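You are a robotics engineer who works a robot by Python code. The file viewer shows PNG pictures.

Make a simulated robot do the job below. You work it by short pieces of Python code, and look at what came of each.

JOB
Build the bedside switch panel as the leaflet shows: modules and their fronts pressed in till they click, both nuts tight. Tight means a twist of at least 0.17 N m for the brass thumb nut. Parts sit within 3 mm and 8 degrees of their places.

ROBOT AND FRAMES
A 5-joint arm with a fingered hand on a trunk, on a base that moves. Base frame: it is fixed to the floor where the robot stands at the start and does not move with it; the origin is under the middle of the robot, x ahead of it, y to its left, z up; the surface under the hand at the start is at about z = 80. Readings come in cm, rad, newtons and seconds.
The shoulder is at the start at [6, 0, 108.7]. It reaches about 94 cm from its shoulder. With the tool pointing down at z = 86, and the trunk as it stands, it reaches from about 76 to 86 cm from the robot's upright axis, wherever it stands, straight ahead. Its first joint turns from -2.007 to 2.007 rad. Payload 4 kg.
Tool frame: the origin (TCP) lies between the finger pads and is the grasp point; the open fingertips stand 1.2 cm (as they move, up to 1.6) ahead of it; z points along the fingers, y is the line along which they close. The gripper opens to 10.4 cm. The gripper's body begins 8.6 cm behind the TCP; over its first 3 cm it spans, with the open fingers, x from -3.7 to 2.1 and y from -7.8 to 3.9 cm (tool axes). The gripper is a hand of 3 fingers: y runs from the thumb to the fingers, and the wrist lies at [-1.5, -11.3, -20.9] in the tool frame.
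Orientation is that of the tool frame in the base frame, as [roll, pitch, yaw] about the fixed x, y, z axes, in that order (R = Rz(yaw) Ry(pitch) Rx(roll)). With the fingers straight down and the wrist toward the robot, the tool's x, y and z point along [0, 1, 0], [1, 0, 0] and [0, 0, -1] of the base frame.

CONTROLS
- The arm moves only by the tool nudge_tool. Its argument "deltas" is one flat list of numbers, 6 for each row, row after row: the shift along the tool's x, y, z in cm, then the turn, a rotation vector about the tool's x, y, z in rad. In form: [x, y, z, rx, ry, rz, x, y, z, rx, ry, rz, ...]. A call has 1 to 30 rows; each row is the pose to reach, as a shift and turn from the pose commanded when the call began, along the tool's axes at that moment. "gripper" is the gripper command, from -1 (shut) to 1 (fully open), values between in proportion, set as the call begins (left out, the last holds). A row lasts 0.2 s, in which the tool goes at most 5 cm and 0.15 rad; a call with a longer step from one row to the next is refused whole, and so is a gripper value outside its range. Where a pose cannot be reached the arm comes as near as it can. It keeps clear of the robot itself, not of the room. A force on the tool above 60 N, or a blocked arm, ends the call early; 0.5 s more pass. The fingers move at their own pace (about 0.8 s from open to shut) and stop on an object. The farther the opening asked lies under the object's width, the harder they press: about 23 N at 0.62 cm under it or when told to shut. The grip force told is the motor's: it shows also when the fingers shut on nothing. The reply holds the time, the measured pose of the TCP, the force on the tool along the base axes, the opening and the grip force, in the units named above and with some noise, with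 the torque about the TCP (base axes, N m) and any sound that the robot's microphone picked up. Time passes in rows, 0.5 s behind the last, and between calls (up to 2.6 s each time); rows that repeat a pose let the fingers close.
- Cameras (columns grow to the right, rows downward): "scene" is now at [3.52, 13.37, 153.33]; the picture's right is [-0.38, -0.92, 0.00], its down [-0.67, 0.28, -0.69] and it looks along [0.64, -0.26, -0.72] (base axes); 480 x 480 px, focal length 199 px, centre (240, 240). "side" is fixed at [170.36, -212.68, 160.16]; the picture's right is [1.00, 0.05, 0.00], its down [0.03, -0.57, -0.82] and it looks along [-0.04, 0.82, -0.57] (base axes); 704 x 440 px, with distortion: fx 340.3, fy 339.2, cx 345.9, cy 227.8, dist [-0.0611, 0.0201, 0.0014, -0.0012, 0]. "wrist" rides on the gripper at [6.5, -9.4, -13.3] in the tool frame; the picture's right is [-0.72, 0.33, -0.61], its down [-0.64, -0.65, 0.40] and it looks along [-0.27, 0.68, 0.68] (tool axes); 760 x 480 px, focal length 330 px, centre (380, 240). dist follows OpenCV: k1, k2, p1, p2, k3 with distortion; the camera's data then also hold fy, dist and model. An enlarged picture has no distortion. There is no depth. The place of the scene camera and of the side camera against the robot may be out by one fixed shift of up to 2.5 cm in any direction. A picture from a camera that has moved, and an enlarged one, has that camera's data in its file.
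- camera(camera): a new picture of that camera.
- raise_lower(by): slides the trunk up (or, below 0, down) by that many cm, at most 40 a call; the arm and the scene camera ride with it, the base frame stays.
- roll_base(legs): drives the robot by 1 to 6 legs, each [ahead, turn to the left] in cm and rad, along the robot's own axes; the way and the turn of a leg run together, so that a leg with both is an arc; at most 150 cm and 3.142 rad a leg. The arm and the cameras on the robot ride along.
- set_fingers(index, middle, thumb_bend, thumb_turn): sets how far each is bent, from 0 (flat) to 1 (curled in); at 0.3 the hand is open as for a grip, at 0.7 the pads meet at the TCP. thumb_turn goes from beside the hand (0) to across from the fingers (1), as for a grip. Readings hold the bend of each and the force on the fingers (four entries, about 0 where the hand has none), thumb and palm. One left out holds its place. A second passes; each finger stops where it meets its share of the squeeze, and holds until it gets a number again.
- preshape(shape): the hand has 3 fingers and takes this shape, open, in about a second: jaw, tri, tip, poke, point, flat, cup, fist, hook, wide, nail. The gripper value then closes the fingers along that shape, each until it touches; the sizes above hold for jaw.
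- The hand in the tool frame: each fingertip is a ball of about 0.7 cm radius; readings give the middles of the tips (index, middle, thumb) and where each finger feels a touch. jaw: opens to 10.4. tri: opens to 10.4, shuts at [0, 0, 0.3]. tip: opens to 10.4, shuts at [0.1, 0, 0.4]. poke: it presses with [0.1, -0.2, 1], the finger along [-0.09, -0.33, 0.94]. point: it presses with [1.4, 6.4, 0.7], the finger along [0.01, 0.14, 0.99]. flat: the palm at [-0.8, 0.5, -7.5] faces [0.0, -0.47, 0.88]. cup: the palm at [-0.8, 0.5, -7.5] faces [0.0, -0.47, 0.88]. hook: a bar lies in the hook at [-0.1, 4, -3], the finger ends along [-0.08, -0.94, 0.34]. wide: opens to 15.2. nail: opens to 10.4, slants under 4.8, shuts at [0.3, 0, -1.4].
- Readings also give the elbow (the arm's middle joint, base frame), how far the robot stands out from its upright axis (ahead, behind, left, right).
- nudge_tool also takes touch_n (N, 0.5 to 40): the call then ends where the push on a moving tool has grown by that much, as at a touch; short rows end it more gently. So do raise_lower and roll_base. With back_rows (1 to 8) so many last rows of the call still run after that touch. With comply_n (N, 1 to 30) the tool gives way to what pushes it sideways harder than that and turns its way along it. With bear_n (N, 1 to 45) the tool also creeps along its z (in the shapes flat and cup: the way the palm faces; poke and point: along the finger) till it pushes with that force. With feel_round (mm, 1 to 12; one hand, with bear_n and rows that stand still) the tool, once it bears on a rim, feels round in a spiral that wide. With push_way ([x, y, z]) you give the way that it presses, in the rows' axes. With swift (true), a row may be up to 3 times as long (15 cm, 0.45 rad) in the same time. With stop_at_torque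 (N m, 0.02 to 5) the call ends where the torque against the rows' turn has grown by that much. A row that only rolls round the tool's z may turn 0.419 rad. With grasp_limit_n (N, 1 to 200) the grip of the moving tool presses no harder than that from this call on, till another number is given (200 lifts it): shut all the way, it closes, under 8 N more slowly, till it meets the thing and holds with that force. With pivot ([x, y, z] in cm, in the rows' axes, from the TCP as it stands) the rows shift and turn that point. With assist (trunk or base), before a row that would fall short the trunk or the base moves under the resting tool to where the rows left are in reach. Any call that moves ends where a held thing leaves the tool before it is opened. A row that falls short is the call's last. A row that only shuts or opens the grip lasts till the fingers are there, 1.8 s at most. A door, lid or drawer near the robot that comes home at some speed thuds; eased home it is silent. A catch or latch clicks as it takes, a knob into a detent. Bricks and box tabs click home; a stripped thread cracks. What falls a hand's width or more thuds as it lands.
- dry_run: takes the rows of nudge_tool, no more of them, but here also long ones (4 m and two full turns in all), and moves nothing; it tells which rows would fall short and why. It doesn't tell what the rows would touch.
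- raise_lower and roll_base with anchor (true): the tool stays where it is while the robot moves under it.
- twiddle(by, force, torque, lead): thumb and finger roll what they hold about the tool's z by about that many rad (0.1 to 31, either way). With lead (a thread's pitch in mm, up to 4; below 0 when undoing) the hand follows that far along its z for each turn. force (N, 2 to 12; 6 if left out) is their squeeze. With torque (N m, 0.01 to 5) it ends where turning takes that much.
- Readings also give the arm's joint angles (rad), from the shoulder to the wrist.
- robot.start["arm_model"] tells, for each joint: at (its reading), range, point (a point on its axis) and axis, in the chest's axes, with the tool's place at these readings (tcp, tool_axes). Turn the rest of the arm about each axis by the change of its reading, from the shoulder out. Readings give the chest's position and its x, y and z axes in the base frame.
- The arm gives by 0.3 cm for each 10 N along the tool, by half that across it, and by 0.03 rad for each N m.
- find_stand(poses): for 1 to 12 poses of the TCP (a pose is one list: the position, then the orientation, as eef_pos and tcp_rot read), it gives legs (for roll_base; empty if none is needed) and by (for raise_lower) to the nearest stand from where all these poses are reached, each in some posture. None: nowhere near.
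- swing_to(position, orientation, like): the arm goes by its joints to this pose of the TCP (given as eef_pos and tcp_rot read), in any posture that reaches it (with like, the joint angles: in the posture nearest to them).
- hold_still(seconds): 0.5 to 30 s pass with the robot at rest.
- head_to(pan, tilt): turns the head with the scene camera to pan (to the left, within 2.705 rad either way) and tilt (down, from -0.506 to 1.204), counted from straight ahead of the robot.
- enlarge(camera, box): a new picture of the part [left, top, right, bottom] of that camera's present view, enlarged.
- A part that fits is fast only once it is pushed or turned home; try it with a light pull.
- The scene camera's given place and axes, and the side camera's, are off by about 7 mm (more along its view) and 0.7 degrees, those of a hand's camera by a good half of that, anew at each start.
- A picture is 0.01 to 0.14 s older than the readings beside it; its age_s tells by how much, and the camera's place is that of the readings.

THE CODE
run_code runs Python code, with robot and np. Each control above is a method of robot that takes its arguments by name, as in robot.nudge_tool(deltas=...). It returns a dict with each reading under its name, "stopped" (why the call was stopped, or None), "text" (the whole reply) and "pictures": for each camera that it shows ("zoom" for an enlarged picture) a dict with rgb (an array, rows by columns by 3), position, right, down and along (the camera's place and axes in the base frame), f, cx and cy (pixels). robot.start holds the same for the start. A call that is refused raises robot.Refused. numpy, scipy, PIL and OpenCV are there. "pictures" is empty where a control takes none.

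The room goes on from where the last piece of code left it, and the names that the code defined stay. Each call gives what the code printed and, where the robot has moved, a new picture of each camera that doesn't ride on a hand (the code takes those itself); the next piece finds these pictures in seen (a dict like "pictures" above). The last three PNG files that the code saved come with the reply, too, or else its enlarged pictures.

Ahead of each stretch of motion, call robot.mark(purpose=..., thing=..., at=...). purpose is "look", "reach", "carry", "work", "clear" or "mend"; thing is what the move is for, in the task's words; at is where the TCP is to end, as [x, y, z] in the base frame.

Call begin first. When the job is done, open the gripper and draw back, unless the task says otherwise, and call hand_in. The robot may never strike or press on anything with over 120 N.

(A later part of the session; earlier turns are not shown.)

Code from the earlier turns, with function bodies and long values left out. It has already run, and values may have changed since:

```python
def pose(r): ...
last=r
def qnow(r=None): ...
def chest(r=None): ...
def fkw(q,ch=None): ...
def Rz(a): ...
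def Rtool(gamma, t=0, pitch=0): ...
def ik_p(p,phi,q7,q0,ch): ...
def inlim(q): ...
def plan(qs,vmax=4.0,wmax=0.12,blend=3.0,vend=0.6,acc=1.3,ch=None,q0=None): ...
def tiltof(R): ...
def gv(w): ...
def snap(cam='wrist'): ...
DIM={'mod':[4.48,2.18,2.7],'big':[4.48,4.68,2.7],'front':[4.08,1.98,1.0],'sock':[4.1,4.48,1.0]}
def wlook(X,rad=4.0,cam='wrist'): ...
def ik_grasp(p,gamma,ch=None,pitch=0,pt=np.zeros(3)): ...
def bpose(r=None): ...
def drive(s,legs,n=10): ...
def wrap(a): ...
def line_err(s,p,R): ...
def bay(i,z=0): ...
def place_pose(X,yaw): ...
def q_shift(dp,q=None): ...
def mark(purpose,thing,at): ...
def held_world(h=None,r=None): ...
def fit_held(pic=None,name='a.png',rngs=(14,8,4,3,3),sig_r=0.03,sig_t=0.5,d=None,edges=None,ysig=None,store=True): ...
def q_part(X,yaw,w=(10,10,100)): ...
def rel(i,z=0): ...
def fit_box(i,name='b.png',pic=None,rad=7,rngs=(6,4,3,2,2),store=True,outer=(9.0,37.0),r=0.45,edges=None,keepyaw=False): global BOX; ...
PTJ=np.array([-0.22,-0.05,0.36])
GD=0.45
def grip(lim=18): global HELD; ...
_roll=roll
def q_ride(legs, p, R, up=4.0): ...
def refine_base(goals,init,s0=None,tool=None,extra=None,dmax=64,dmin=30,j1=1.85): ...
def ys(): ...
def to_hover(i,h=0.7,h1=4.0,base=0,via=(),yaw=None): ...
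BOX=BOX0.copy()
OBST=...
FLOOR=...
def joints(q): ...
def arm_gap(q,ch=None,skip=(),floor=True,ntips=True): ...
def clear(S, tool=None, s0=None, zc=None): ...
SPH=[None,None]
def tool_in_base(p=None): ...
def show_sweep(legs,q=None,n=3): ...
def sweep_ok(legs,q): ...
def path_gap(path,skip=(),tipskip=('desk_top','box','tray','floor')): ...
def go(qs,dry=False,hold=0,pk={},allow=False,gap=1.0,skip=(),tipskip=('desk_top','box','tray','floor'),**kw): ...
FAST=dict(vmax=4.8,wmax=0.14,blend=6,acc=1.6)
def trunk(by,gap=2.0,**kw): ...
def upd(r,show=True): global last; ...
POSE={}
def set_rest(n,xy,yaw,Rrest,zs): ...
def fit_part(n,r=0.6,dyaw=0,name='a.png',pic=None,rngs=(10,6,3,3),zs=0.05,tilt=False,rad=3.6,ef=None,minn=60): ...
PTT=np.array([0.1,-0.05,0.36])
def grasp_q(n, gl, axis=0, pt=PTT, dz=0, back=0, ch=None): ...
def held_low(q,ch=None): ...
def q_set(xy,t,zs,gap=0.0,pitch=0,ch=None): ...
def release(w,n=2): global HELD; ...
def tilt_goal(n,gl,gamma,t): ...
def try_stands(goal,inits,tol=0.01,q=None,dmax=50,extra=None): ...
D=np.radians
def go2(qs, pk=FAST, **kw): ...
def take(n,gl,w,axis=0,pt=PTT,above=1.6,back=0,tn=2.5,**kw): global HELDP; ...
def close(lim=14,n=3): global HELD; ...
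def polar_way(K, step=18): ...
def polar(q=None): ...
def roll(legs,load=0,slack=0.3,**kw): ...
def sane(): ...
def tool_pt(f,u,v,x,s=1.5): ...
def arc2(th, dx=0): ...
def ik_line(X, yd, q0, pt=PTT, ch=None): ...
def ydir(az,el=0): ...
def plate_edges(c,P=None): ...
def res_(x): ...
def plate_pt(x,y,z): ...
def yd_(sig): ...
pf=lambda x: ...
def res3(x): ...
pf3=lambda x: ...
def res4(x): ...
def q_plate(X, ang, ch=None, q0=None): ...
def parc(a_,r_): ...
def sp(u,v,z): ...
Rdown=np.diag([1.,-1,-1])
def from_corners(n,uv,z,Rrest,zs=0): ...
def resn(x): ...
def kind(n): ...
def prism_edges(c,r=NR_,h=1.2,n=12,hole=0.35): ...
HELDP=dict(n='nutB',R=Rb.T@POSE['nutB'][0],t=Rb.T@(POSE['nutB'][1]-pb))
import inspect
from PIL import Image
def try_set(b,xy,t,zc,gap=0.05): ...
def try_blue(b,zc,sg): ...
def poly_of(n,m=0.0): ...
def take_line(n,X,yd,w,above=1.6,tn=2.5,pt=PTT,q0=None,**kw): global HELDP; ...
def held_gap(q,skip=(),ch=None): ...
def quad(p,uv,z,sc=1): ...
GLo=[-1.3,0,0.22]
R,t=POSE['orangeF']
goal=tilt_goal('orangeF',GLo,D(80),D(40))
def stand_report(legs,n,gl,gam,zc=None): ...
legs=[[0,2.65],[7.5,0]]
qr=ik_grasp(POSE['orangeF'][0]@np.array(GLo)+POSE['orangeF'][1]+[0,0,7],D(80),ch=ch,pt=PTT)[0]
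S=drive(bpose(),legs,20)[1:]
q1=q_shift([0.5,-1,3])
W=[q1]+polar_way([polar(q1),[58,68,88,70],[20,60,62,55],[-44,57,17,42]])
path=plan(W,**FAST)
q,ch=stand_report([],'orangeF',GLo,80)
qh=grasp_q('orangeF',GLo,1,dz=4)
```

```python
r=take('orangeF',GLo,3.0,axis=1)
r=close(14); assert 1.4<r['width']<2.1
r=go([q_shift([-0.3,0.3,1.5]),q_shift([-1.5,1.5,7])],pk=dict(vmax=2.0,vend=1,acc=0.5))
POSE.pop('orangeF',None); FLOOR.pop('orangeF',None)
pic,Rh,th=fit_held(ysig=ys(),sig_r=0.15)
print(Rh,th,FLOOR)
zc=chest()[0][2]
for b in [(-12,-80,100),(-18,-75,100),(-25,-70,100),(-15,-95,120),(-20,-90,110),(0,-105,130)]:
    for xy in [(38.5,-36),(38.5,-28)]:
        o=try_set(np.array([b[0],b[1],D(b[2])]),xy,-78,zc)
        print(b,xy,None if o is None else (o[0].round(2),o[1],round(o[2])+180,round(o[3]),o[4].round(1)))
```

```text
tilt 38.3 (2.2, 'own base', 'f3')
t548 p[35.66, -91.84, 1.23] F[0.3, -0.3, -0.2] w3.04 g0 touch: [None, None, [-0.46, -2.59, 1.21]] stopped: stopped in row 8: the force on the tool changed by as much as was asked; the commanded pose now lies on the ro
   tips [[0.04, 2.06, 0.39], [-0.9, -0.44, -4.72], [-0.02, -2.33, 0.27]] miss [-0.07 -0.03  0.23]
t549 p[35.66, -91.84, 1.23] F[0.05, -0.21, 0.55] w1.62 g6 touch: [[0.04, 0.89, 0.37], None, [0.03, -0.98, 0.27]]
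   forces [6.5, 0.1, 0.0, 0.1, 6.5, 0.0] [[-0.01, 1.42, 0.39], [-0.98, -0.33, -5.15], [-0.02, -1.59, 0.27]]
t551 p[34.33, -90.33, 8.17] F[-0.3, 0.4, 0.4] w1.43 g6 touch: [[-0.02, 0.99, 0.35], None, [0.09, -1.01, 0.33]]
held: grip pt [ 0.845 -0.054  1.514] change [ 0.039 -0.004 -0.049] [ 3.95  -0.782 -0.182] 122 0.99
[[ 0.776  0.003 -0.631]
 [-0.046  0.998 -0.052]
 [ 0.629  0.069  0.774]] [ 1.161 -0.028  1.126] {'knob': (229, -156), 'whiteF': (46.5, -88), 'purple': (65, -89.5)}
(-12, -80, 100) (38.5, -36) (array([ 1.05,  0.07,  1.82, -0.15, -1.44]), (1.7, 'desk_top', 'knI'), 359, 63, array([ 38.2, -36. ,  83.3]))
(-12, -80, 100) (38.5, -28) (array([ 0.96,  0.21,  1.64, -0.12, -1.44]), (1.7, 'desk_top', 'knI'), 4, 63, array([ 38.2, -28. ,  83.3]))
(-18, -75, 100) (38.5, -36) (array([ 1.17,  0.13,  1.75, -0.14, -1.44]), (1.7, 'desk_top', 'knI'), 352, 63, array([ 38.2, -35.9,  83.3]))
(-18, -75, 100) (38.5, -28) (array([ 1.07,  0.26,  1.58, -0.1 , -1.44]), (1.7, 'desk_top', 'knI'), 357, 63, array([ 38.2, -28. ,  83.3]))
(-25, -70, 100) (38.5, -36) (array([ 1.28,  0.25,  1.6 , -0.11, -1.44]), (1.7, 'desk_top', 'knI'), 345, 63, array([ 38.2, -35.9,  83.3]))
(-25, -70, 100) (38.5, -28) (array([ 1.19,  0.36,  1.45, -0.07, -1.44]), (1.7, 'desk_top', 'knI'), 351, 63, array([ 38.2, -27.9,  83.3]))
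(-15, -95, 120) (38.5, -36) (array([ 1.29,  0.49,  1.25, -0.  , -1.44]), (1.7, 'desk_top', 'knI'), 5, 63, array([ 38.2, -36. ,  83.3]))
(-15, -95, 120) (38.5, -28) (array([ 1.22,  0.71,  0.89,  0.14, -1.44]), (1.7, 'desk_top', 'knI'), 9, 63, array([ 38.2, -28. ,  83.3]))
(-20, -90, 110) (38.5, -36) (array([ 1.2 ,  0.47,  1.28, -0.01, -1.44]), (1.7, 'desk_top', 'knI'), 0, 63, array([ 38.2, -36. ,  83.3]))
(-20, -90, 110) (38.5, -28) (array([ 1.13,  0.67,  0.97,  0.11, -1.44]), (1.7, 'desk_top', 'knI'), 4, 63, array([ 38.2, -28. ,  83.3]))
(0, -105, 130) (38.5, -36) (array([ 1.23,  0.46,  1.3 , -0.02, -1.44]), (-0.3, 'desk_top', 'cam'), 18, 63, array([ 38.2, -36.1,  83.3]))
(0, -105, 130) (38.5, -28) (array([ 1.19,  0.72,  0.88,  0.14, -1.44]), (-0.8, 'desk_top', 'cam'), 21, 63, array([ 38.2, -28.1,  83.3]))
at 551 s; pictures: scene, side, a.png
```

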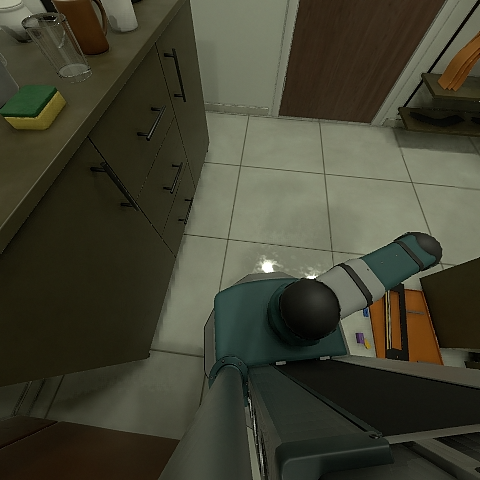

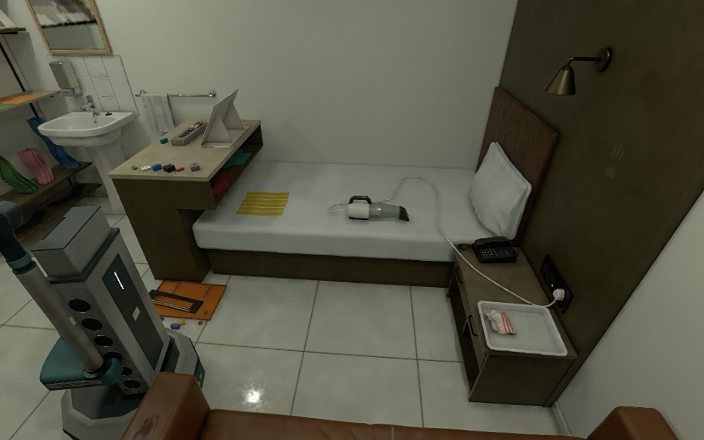

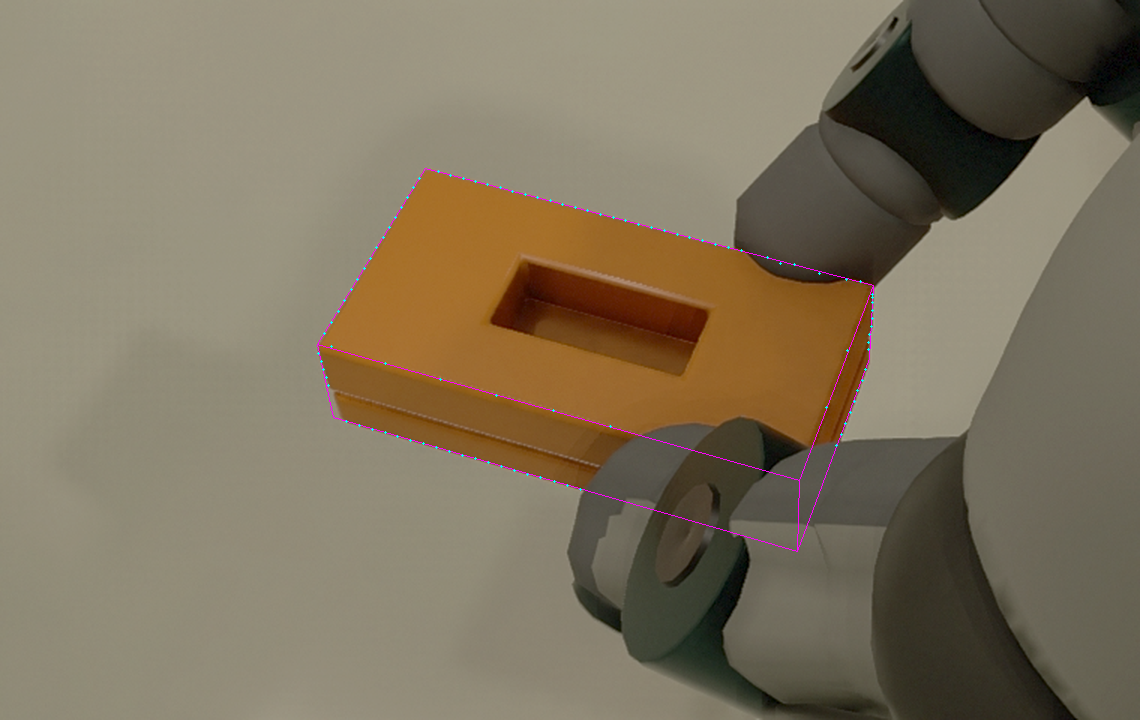

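```python
def vgoal(n,gam=None,z=None,pt=PTJ):
    R,t=POSE[n]; X=t+[0,0,DIM[kind(n)][2]-GD] if z is None else np.r_[t[:2],z]; Rg=Rtool(D(gam),0); return X-Rg@np.array(pt),Rg
print(GD,PTJ)
gB=vgoal('blue',57.8)
ex=lambda e:15*abs(wrap(e[2]-D(112)))
SPH[1]=None; legs=refine_base([(*gB,0.03)],[[56,-1.3]],extra=ex,dmax=65,dmin=40)
e=drive(bpose(),legs)[-1]
for zc_ in (63.6,108):
  for xy in [(36.8,-45.5),(37,-44.5)]:
    o=try_set(e,xy,-78,zc_); print(zc_,xy,None if o is None else (o[0].round(2),o[1],round(o[2])+180,round(o[3]),o[4].round(1)))
print(POSE['greenF'])
```

```text
0.45 [-0.22 -0.05  0.36]
legs [[52.64, -1.0473]] cost 65 viol -0.000 end [  22.9 -116.3] -229 [(1.7, 64.4, 71)]
63.6 (36.8, -45.5) (array([ 0.92,  0.2 ,  1.67, -0.14, -1.44]), (1.8, 'desk_top', 'knI'), 37, 63, array([ 36.5, -45.7,  83.3]))
63.6 (37, -44.5) (array([ 0.92,  0.23,  1.63, -0.13, -1.44]), (1.7, 'desk_top', 'knI'), 37, 63, array([ 36.7, -44.7,  83.3]))
108 (36.8, -45.5) (array([ 0.92,  1.05,  1.79, -1.1 , -1.44]), (1.8, 'desk_top', 'knI'), 37, 63, array([ 36.5, -45.7,  83.3]))
108 (37, -44.5) (array([ 0.92,  1.06,  1.75, -1.07, -1.44]), (1.7, 'desk_top', 'knI'), 37, 63, array([ 36.7, -44.7,  83.3]))
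(array([[ 0.755,  0.656,  0.   ],
       [-0.656,  0.755,  0.   ],
       [ 0.   ,  0.   ,  1.   ]]), array([ 43. , -45.6,  80. ]))
at 551 s; pictures: none, as the robot has not moved
```

```python
ZH=107.5
qs=try_set(e,(37,-45),-78,ZH)[0]; chH=(np.r_[e[:2],ZH],Rz(e[2])); p0=fkw(qs,chH)[0]
qb=ik_p(p0+[-5.5,-14,4.5],qs[1]+qs[2]+qs[3],qs[4],qs,chH)[0]; print(qb.round(2),fkw(qb)[0],arm_gap(qb),sweep_ok(legs,qb)); show_sweep(legs,qb,4)
print(np.linalg.norm(joints(qb)[0][3]-joints(qb)[0][1]))
path=plan([qb],**FAST); print(len(path),path_gap(path))
```

```text
[ 0.88  0.78  2.34 -1.38 -1.44] [ 24.985 -97.156  43.384] (10.0, 'own base', 'cam') True
  base   70.3 -133.0 -169  tool   25.0  -97.2 (10.0, 'own base', 'cam')
  base   57.2 -133.7 -184  tool   22.7  -87.4 (10.0, 'own base', 'cam')
  base   44.3 -131.0 -199  tool   23.0  -77.3 (10.0, 'own base', 'cam')
  base   32.6 -125.1 -214  tool   25.9  -67.7 (10.0, 'own base', 'cam')
  base   22.9 -116.3 -229  tool   31.2  -59.2 (5.1, 'desk_body', 'index')
33.986283958935815
21 (3.9, 'own base', 'wrist')
at 551 s; pictures: none, as the robot has not moved
```

```python
mark('mend','orange front',[36.7,-45.2,83.3])
r=go([qb],pk=FAST); assert r['width']>1.2
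r=roll(legs); assert r['width']>1.2
print(arm_gap(qnow()),held_gap(qnow()))
r=trunk(40); r=trunk(ZH-chest()[0][2])
pic,Rh,th=fit_held(ysig=ys(),sig_r=0.15)
qs=q_set(np.array([37,-45.]),D(-78),80,gap=0.05); qa=q_shift([-0.3,-0.7,3.0],qs)
go([qa,qs],dry=True,pk=dict(vmax=3.5,vend=0.2,acc=0.6,blend=2))
```

```text
t555 p[24.78, -97.18, 43.57] F[-0.1, 0.1, 0.2] w1.53 g6 touch: [[0.03, 0.99, 0.39], None, [0.0, -0.99, 0.33]]
t558 p[30.18, -59.23, 43.46] F[-0.4, -0.2, 0.7] w1.53 g6 touch: [[0.08, 0.95, 0.43], None, [0.07, -0.97, 0.28]] cut short: leg 1
base [  22.38 -116.47] 131.2 planned [  22.67 -116.38] -229.3 read [22.51, -116.16, 2.293]
(5.6, 'desk_body', 'index') (4.8, 'desk_body')
t564 p[30.28, -59.26, 83.35] F[-0.1, 1.1, -0.8] w1.53 g6 touch: [[-0.03, 0.97, 0.39], None, [0.1, -1.01, 0.32]]
t565 p[30.17, -59.29, 87.69] F[0.0, -0.2, 0.2] w1.53 g7 touch: [[-0.05, 0.98, 0.42], None, [0.09, -1.02, 0.22]]
held: grip pt [ 0.873 -0.043  1.518] change [0.028 0.011 0.005] [-3.578  1.111 -0.75 ] 126 0.95
11 (1.8, 'desk_top', 'knI') every row is in reach
at 565 s; pictures: scene, side, a.png
```

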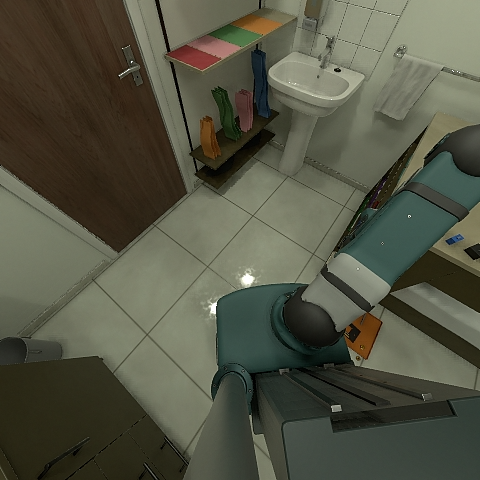

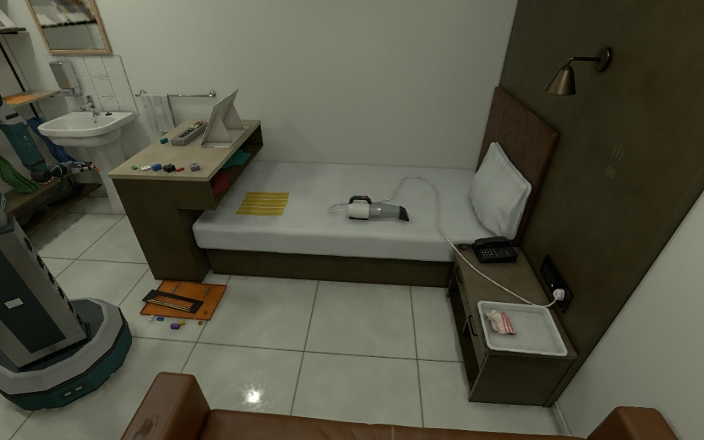

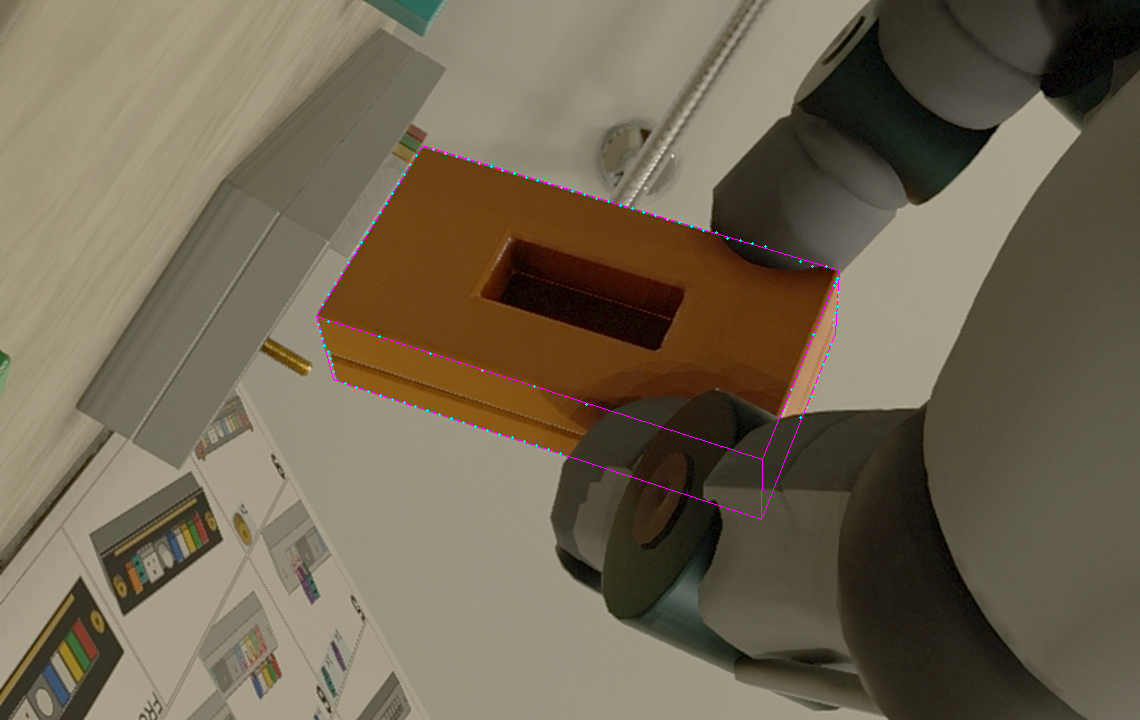

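```python
r=go([qa,qs],hold=1,pk=dict(vmax=3.5,vend=0.2,acc=0.6,blend=2)); print(held_low(qnow()))
Rw,tw=held_world()
r=release(4.2); print(r.get('heard'))
POSE['orangeF']=(Rz(np.arctan2(Rw[1,2],Rw[0,2])),np.r_[pose(last)[0][:2],80.]); print(POSE['orangeF'])
p=wlook(np.array([40,-45.5,81]),9,'side'); Image.fromarray(p['rgb']).save('a.png')
```

```text
t568 p[36.55, -44.99, 83.49] F[0.1, 0.4, 0.9] w1.52 g7 touch: [[0.03, 1.1, 0.45], None, [0.1, -0.92, 0.29]]
80.26339301354625
t569 p[36.52, -45.0, 83.49] F[-0.28, -0.02, -0.03] w4.15 g0
None
(array([[ 0.767, -0.642,  0.   ],
       [ 0.642,  0.767,  0.   ],
       [ 0.   ,  0.   ,  1.   ]]), array([ 36.52, -45.  ,  80.  ]))
at 569 s; pictures: scene, side, a.png
```

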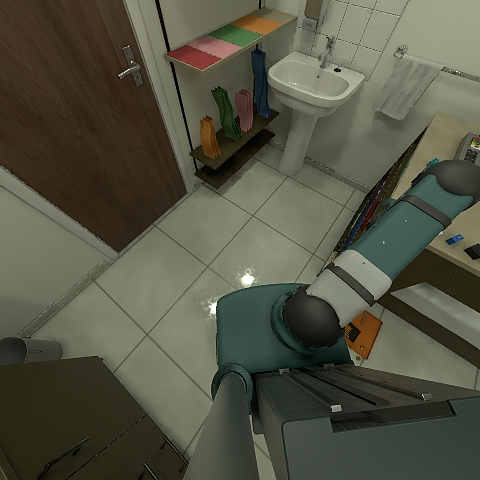

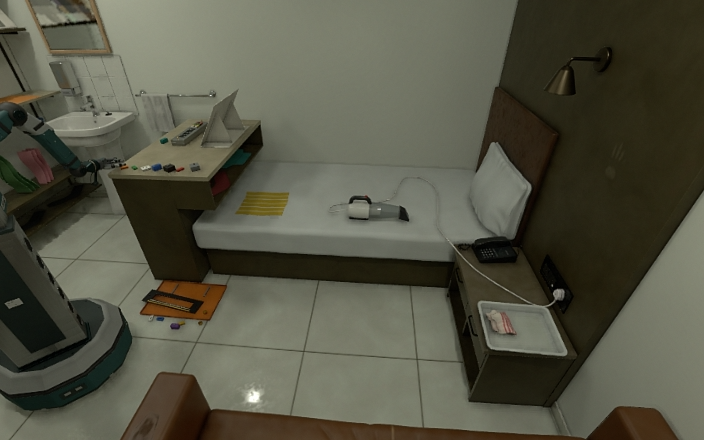

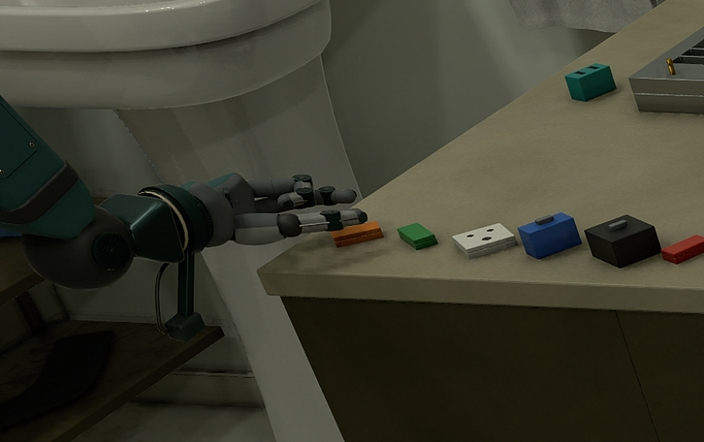

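```python
OBST['orangeF']=(poly_of('orangeF'),80,81.1); OBST['greenF']=(poly_of('greenF'),80,81.1)
def gpos(n,gd=GD): R,t=POSE[n]; return t+R[:,2]*(DIM[kind(n)][2]-gd)
def gam_of(n,axis=0):
    R,t=POSE[n]; y=R[:,axis]; ch=chest(); v=t[:2]-(ch[0]+ch[1]@[6,0,0])[:2]; y=y if y[:2]@v>0 else -y; return np.arctan2(y[1],y[0])
def q_over(n,h,gd=GD,pt=None,g=None):
    q,e=ik_grasp(gpos(n,gd)+[0,0,h],gam_of(n) if g is None else g,pt=PTJ if pt is None else pt); assert e<0.02 and inlim(q),(e,q); return q
mark('reach','blue module',gpos('blue'))
qh=q_over('blue',5.5); print(qh.round(2),tiltof(fkw(qh)[1]))
q1=q_shift([0,-0.5,5]); q2=(q_shift([3,0,10])*0.6+q_over('blue',10)*0.4)
go([q1,q2,qh],pk=FAST,dry=True)
r=go([q1,q2,qh],pk=FAST)
r=upd(robot.preshape(shape='jaw'))
p=fit_part('blue',r=0.8,dyaw=4)
Image.fromarray(snap()['rgb']).save('b.png')
```

```text
[1.26 1.05 0.97 0.47 0.02] 0.7471612897800016
17 (3.3, 'orangeF', 'index') every row is in reach
t573 p[56.57, -45.93, 88.21] F[0.5, 0.7, -0.5] w4.18 g0
t574 p[56.57, -45.95, 88.25] F[0.1, -0.3, -0.2] w9.74 g0
blue centre [ 56.84  -46.133  81.26 ] moved [ 0.296 -0.143 -0.14 ] turn [-0.2] x axis az -122.5 201 0.95
at 574 s; pictures: scene, side, a.png, b.png
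```

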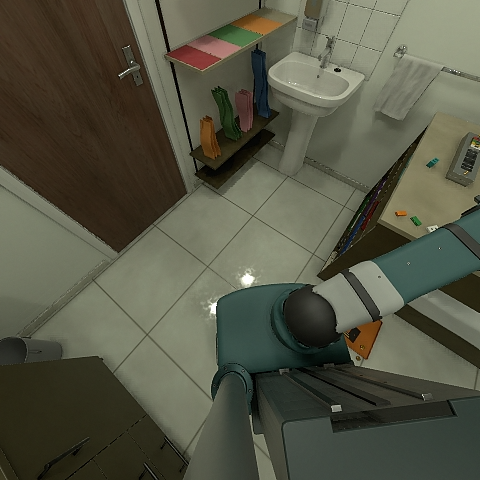

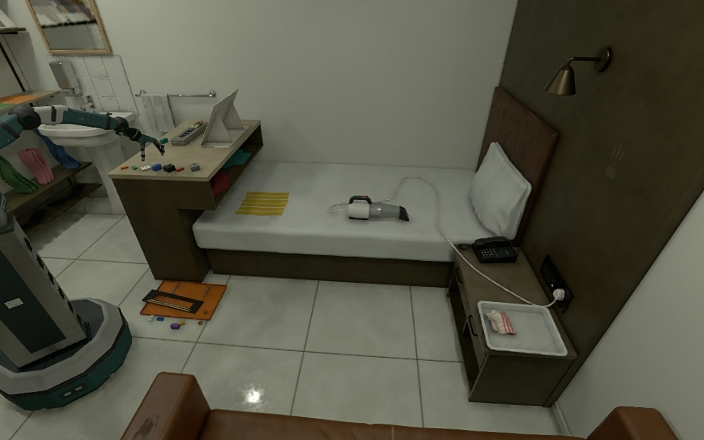

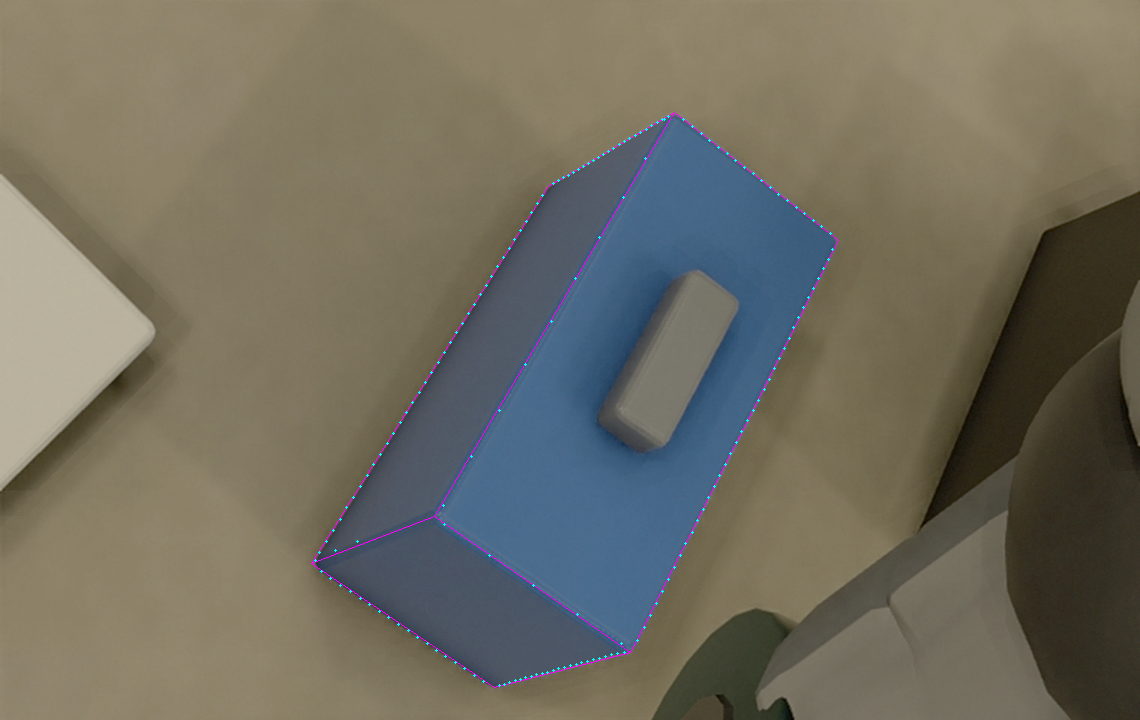

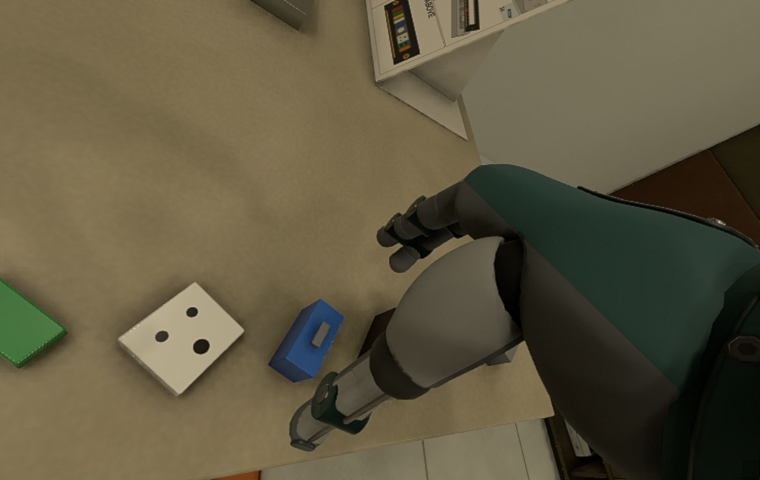

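```python
def align(n):
    # name the part's axes so that its x points away from the arm (parts that look alike both ways round)
    R,t=POSE[n]; g=gam_of(n)
    if R[:2,0]@[np.cos(g),np.sin(g)]<0: POSE[n]=(R@Rz(np.pi),t)
def down_to(n,w,gd=GD,pt=None,above=1.8,g=None,**kw):
    global HELDP
    qa=q_over(n,above,gd,pt,g); qb=q_over(n,0,gd,pt,g); p,R=fkw(qb); print('tilt %.1f'%tiltof(R)); OBST.pop(n,None)
    HELDP=dict(n=n,R=R.T@POSE[n][0],t=R.T@(POSE[n][1]-p))
    r=go([qa,qb],gripper=gv(w),pk=dict(vmax=1.4,vend=0.3,acc=0.5,blend=1.0),**kw); print('   miss',(pose(r)[0]-p).round(2),r['fingertips']); return r
try: fit_part('socketF',r=1.0,dyaw=9,name='b.png')
except AssertionError as ex_: print(ex_)
align('blue'); r=down_to('blue',6.0,gap=0.5)
r=grip(18); print(r['fingertips']); POSE.pop('blue')
g=place_pose(bay(4),BOX[2]); print(g)
exr=lambda e:30*abs(wrap(e[2]-D(88)))
SPH[1]=None; legs=refine_base([(*g,0)],[[50,-0.45],[75,-0.3]],extra=exr)
```

```text
socketF centre [ 49.77 -45.92  80.65] moved [-0.83  0.48  0.15] turn [-0.] x axis az -42.0 194 0.97
tilt 0.8
t575 p[56.72, -45.99, 82.52] F[0.1, -0.2, 0.4] w5.93 g0
   miss [ 0.03 -0.01 -0.05] [[0.64, 3.59, 0.39], [-1.11, 3.71, 0.39], [-0.04, -3.8, 0.31]]
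t577 p[56.72, -45.99, 82.53] F[-0.18, 0.03, -0.01] w3.88 g18 touch: [[0.57, 2.2, 0.38], [-1.15, 2.22, 0.36], [0.0, -2.23, 0.23]]
   forces [11.1, 5.7, 0.1, 0.0, 16.8, 0.0]
[[0.61, 2.57, 0.41], [-1.06, 2.58, 0.39], [-0.05, -2.8, 0.29]]
(array([53.359, 10.138, 86.683]), array([[ 0.047,  0.999,  0.001],
       [ 0.999, -0.047,  0.015],
       [ 0.015, -0.   , -1.   ]]))
legs [[18.32, -0.0289], [113.91, -1.139]] cost 149 viol -0.000 end [-2.5  4.6] 64 [(0.0, 41.9, 66)]
at 577 s; pictures: scene, side, b.png
```

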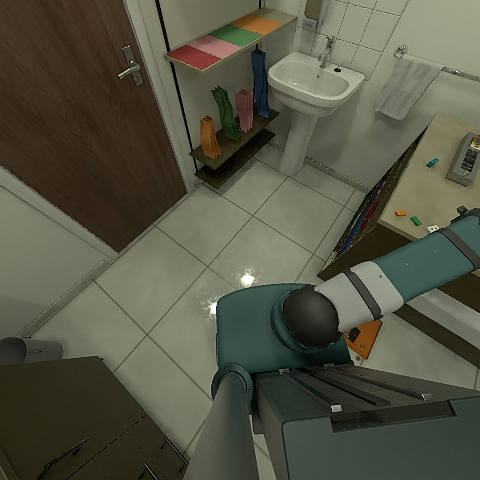

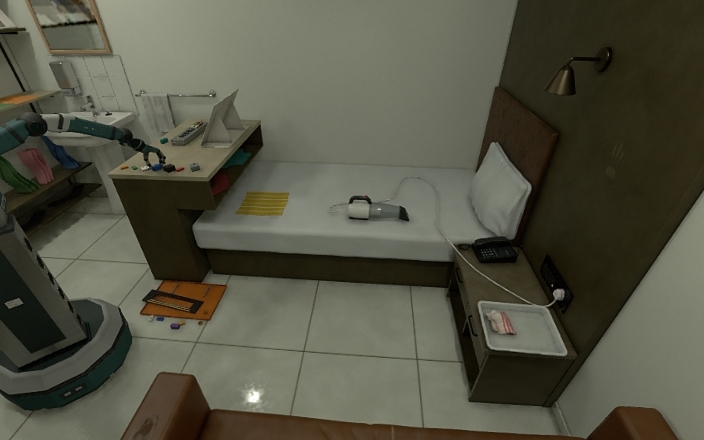

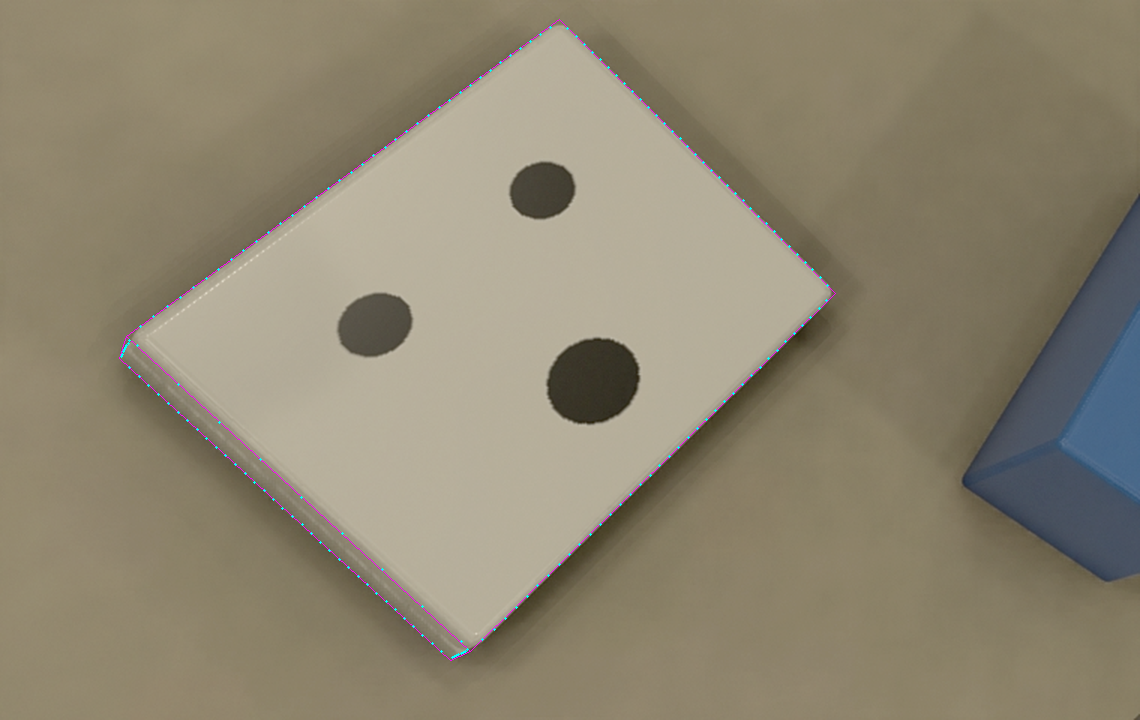

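```python
qr=q_ride(legs,*g,up=5); print(qr.round(2),sweep_ok(legs,qr)); show_sweep(legs,qr,8)
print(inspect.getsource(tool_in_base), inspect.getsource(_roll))
```

```text
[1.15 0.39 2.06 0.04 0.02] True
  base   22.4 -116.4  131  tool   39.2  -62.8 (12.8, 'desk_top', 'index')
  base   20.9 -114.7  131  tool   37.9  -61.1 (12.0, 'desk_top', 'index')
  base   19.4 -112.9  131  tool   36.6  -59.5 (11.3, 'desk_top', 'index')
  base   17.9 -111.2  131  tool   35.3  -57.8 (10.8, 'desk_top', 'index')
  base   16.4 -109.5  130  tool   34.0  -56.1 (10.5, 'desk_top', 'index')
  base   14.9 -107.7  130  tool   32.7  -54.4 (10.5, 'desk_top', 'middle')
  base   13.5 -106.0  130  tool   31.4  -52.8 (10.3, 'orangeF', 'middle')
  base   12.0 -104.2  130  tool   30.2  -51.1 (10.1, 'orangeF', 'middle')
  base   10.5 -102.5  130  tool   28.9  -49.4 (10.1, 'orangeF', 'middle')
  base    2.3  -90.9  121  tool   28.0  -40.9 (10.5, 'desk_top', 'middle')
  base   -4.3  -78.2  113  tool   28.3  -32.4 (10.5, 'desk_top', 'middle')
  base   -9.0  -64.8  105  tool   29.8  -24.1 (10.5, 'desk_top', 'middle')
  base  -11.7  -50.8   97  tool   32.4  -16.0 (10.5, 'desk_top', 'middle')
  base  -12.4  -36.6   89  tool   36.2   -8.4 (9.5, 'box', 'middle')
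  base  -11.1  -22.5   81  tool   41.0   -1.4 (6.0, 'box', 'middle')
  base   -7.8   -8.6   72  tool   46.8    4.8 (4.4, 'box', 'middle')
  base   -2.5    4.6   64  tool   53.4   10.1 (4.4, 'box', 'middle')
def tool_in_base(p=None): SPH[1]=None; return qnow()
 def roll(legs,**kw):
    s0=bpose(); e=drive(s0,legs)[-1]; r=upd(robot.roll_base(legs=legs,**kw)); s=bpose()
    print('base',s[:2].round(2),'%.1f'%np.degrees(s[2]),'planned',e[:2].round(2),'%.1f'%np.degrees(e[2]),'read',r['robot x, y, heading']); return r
at 577 s; pictures: none, as the robot has not moved
```

```python
def drive_fine(goalf,legs,extra=None,tail=22,load=0,**kw):
    # drive the legs; the last stretch is planned anew from where the base really is
    a,t=legs[-1]; tot=sum(abs(l[0]) for l in legs)
    if tot>55:
        if abs(a)>tail*1.6: f=tail/abs(a); first=legs[:-1]+[[round(a*(1-f),2),round(t*(1-f),4)]]; rest=[[a*f,t*f]]
        else: first=legs[:-1]; rest=legs[-1:]
        roll(first,load=load); end=drive(bpose(),rest)[-1]; ex2=lambda e:0.6*np.linalg.norm(e[:2]-end[:2])**2/4+10*abs(wrap(e[2]-end[2]))
        l2=refine_base([(*goalf(),0)],rest,tool=tool_in_base(),extra=ex2,**kw) or refine_base([(*goalf(),0)],[[rest[0][0]/2,rest[0][1]/2]]*2,tool=tool_in_base(),extra=ex2,**kw)
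        assert l2; roll(l2,load=load)
    else:
        l2=refine_base([(*goalf(),0)],legs,tool=tool_in_base(),extra=extra,**kw); assert l2; roll(l2,load=load)
    print('line error %.2f deg'%np.degrees(line_err(bpose(),*goalf())[0]))
def lift_to(qr,rise=4.0):
    r=go([q_shift([0,0,rise]),qr],pk=dict(acc=1.0,vend=0.8,vmax=4.4,blend=2.5)); print('   forces',r['finger forces'])
    assert r['grasp_force']>3 and r['width']>1 and np.linalg.norm(pose(r)[0]-fkw(qr)[0])<1.5; return r
mark('carry','blue module',bay(4,2.5))
r=lift_to(qr,5)
pic,Rh,th=fit_held(ysig=ys()); print(Rh)
drive_fine(lambda:place_pose(bay(4),BOX[2]),legs)
print(arm_gap(qnow()),held_gap(qnow()))
Image.fromarray(snap()['rgb']).save('b.png')
```

```text
t580 p[39.06, -62.89, 91.71] F[0.3, -1.0, -0.8] w3.71 g18 touch: [[0.52, 2.17, 0.41], [-1.14, 2.14, 0.37], [-0.05, -2.27, 0.38]]
   forces [11.1, 6.7, 0.1, 0.1, 17.9, 0.1]
held: grip pt [-0.245 -0.005  0.324] change [-0.024  0.045 -0.086] [-0.175  0.009 -1.008] 155 0.97
[[ 0.018  1.     0.014]
 [ 1.    -0.018 -0.003]
 [-0.003  0.015 -1.   ]]
t586 p[43.26, 1.23, 91.51] F[0.2, 0.7, -0.5] w3.73 g18 touch: [[0.45, 2.2, 0.41], [-1.15, 2.17, 0.39], [-0.02, -2.33, 0.28]] cut short: leg 2
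base [-10.03 -16.56] 77.1 planned [ -9.94 -16.18] 76.9 read [-9.78, -16.51, 1.348]
legs [[23.79, -0.2687]] cost 26 viol 0.000 end [-1.7  5.6] 62 [(0.0, 40.8, 64)]
t588 p[54.39, 8.78, 91.6] F[-0.6, 0.7, -0.8] w3.73 g18 touch: [[0.52, 2.16, 0.37], [-0.99, 2.24, 0.42], [-0.09, -2.27, 0.3]]
base [-1.74  5.54] 61.9 planned [-1.68  5.64] 61.7 read [-1.85, 5.41, 1.08]
line error 0.14 deg
(4.3, 'box', 'middle') (2.8, 'box')
at 588 s; pictures: scene, side, a.png, b.png
```

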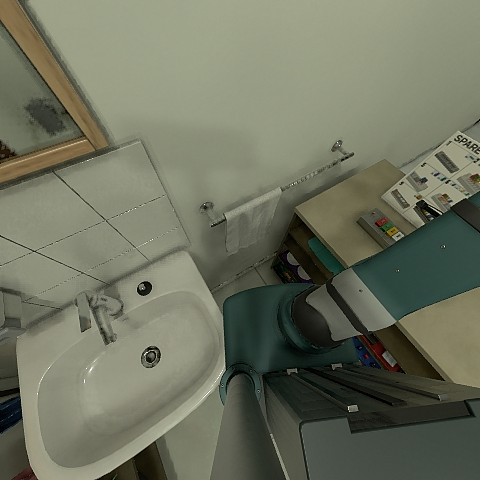

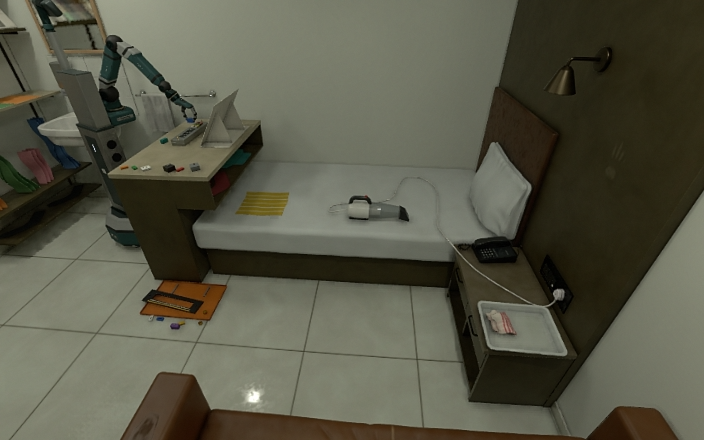

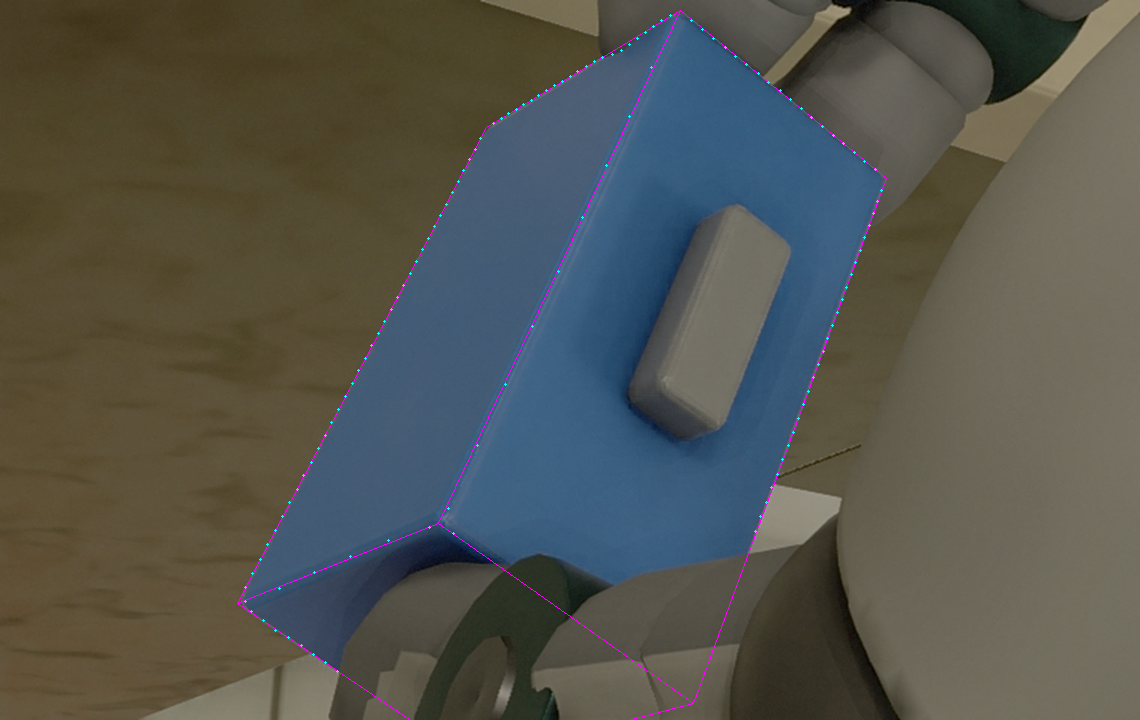

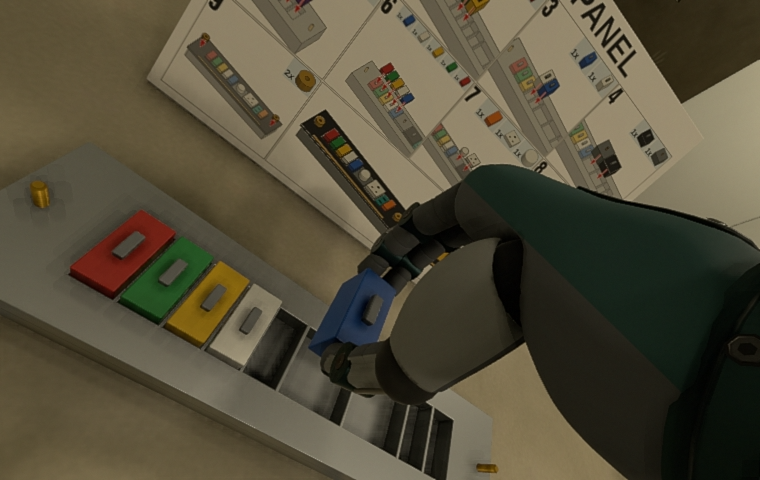

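```python
pic,x=fit_box(4,rad=10,r=1.2,name='a.png'); print(BOX,np.degrees(BOX[2]))
print(q_part(bay(4,1.1),BOX[2])[1])
```

```text
bay 5 [53.34   9.975 84.051] change [0.041 0.049 0.081] [-0.053  0.827  0.034] 376 0.99 yaw -2.67
[53.224  7.477 -0.047 84.051] -2.666449885378455
[ 0.093 -0.004  0.001]
at 588 s; pictures: a.png
```

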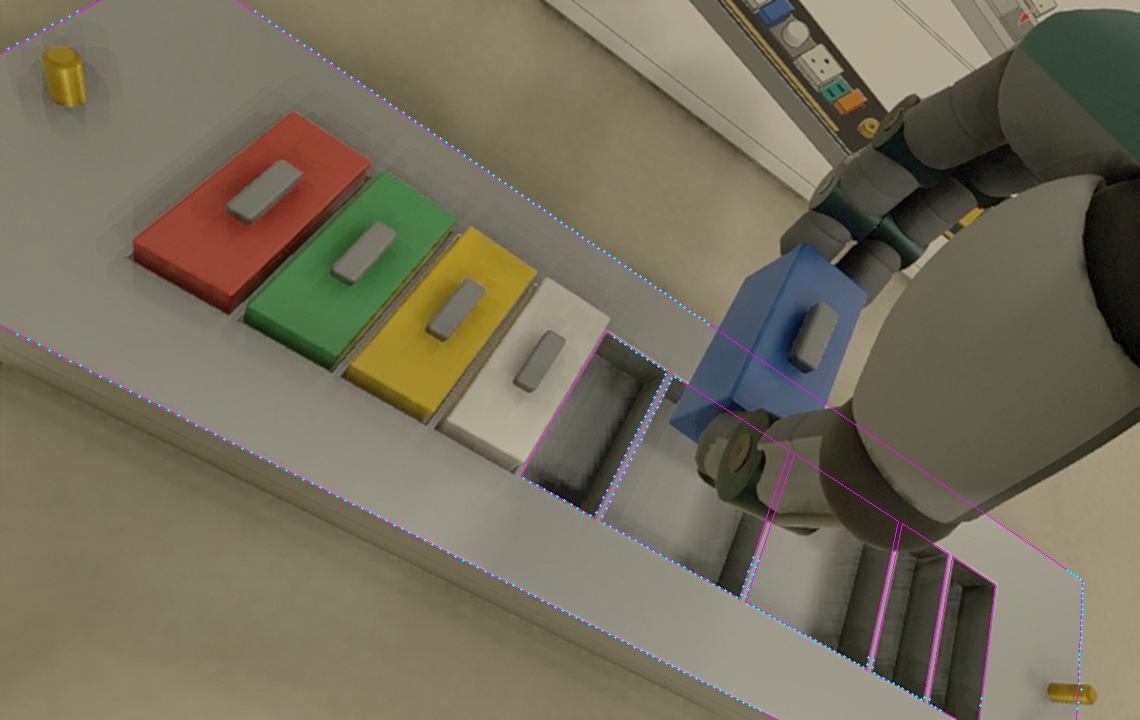

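```python
r=to_hover(4,h=1.1)
pic,Rh,th=fit_held(ysig=ys()); pic,x=fit_box(4,rad=8); print(rel(4))
```

```text
orientation error [ 0.093 -0.004  0.001]
t589 p[53.46, 9.95, 87.81] F[-0.4, -0.8, -0.4] w3.74 g18 touch: [[0.63, 2.08, 0.42], [-1.17, 2.12, 0.41], [0.04, -2.39, 0.31]]
held: grip pt [-0.135 -0.051  0.29 ] change [ 0.11  -0.046 -0.035] [ 0.318 -1.106  2.491] 145 0.91
bay 5 [53.479  9.769 84.002] change [ 0.139 -0.206 -0.049] [0.012 0.015 0.099] 218 1.0 yaw -2.57
(array([-0.103,  0.01 ,  1.217]), array([-1.021,  0.506, -2.559]))
at 589 s; pictures: scene, side, a.png, b.png
```

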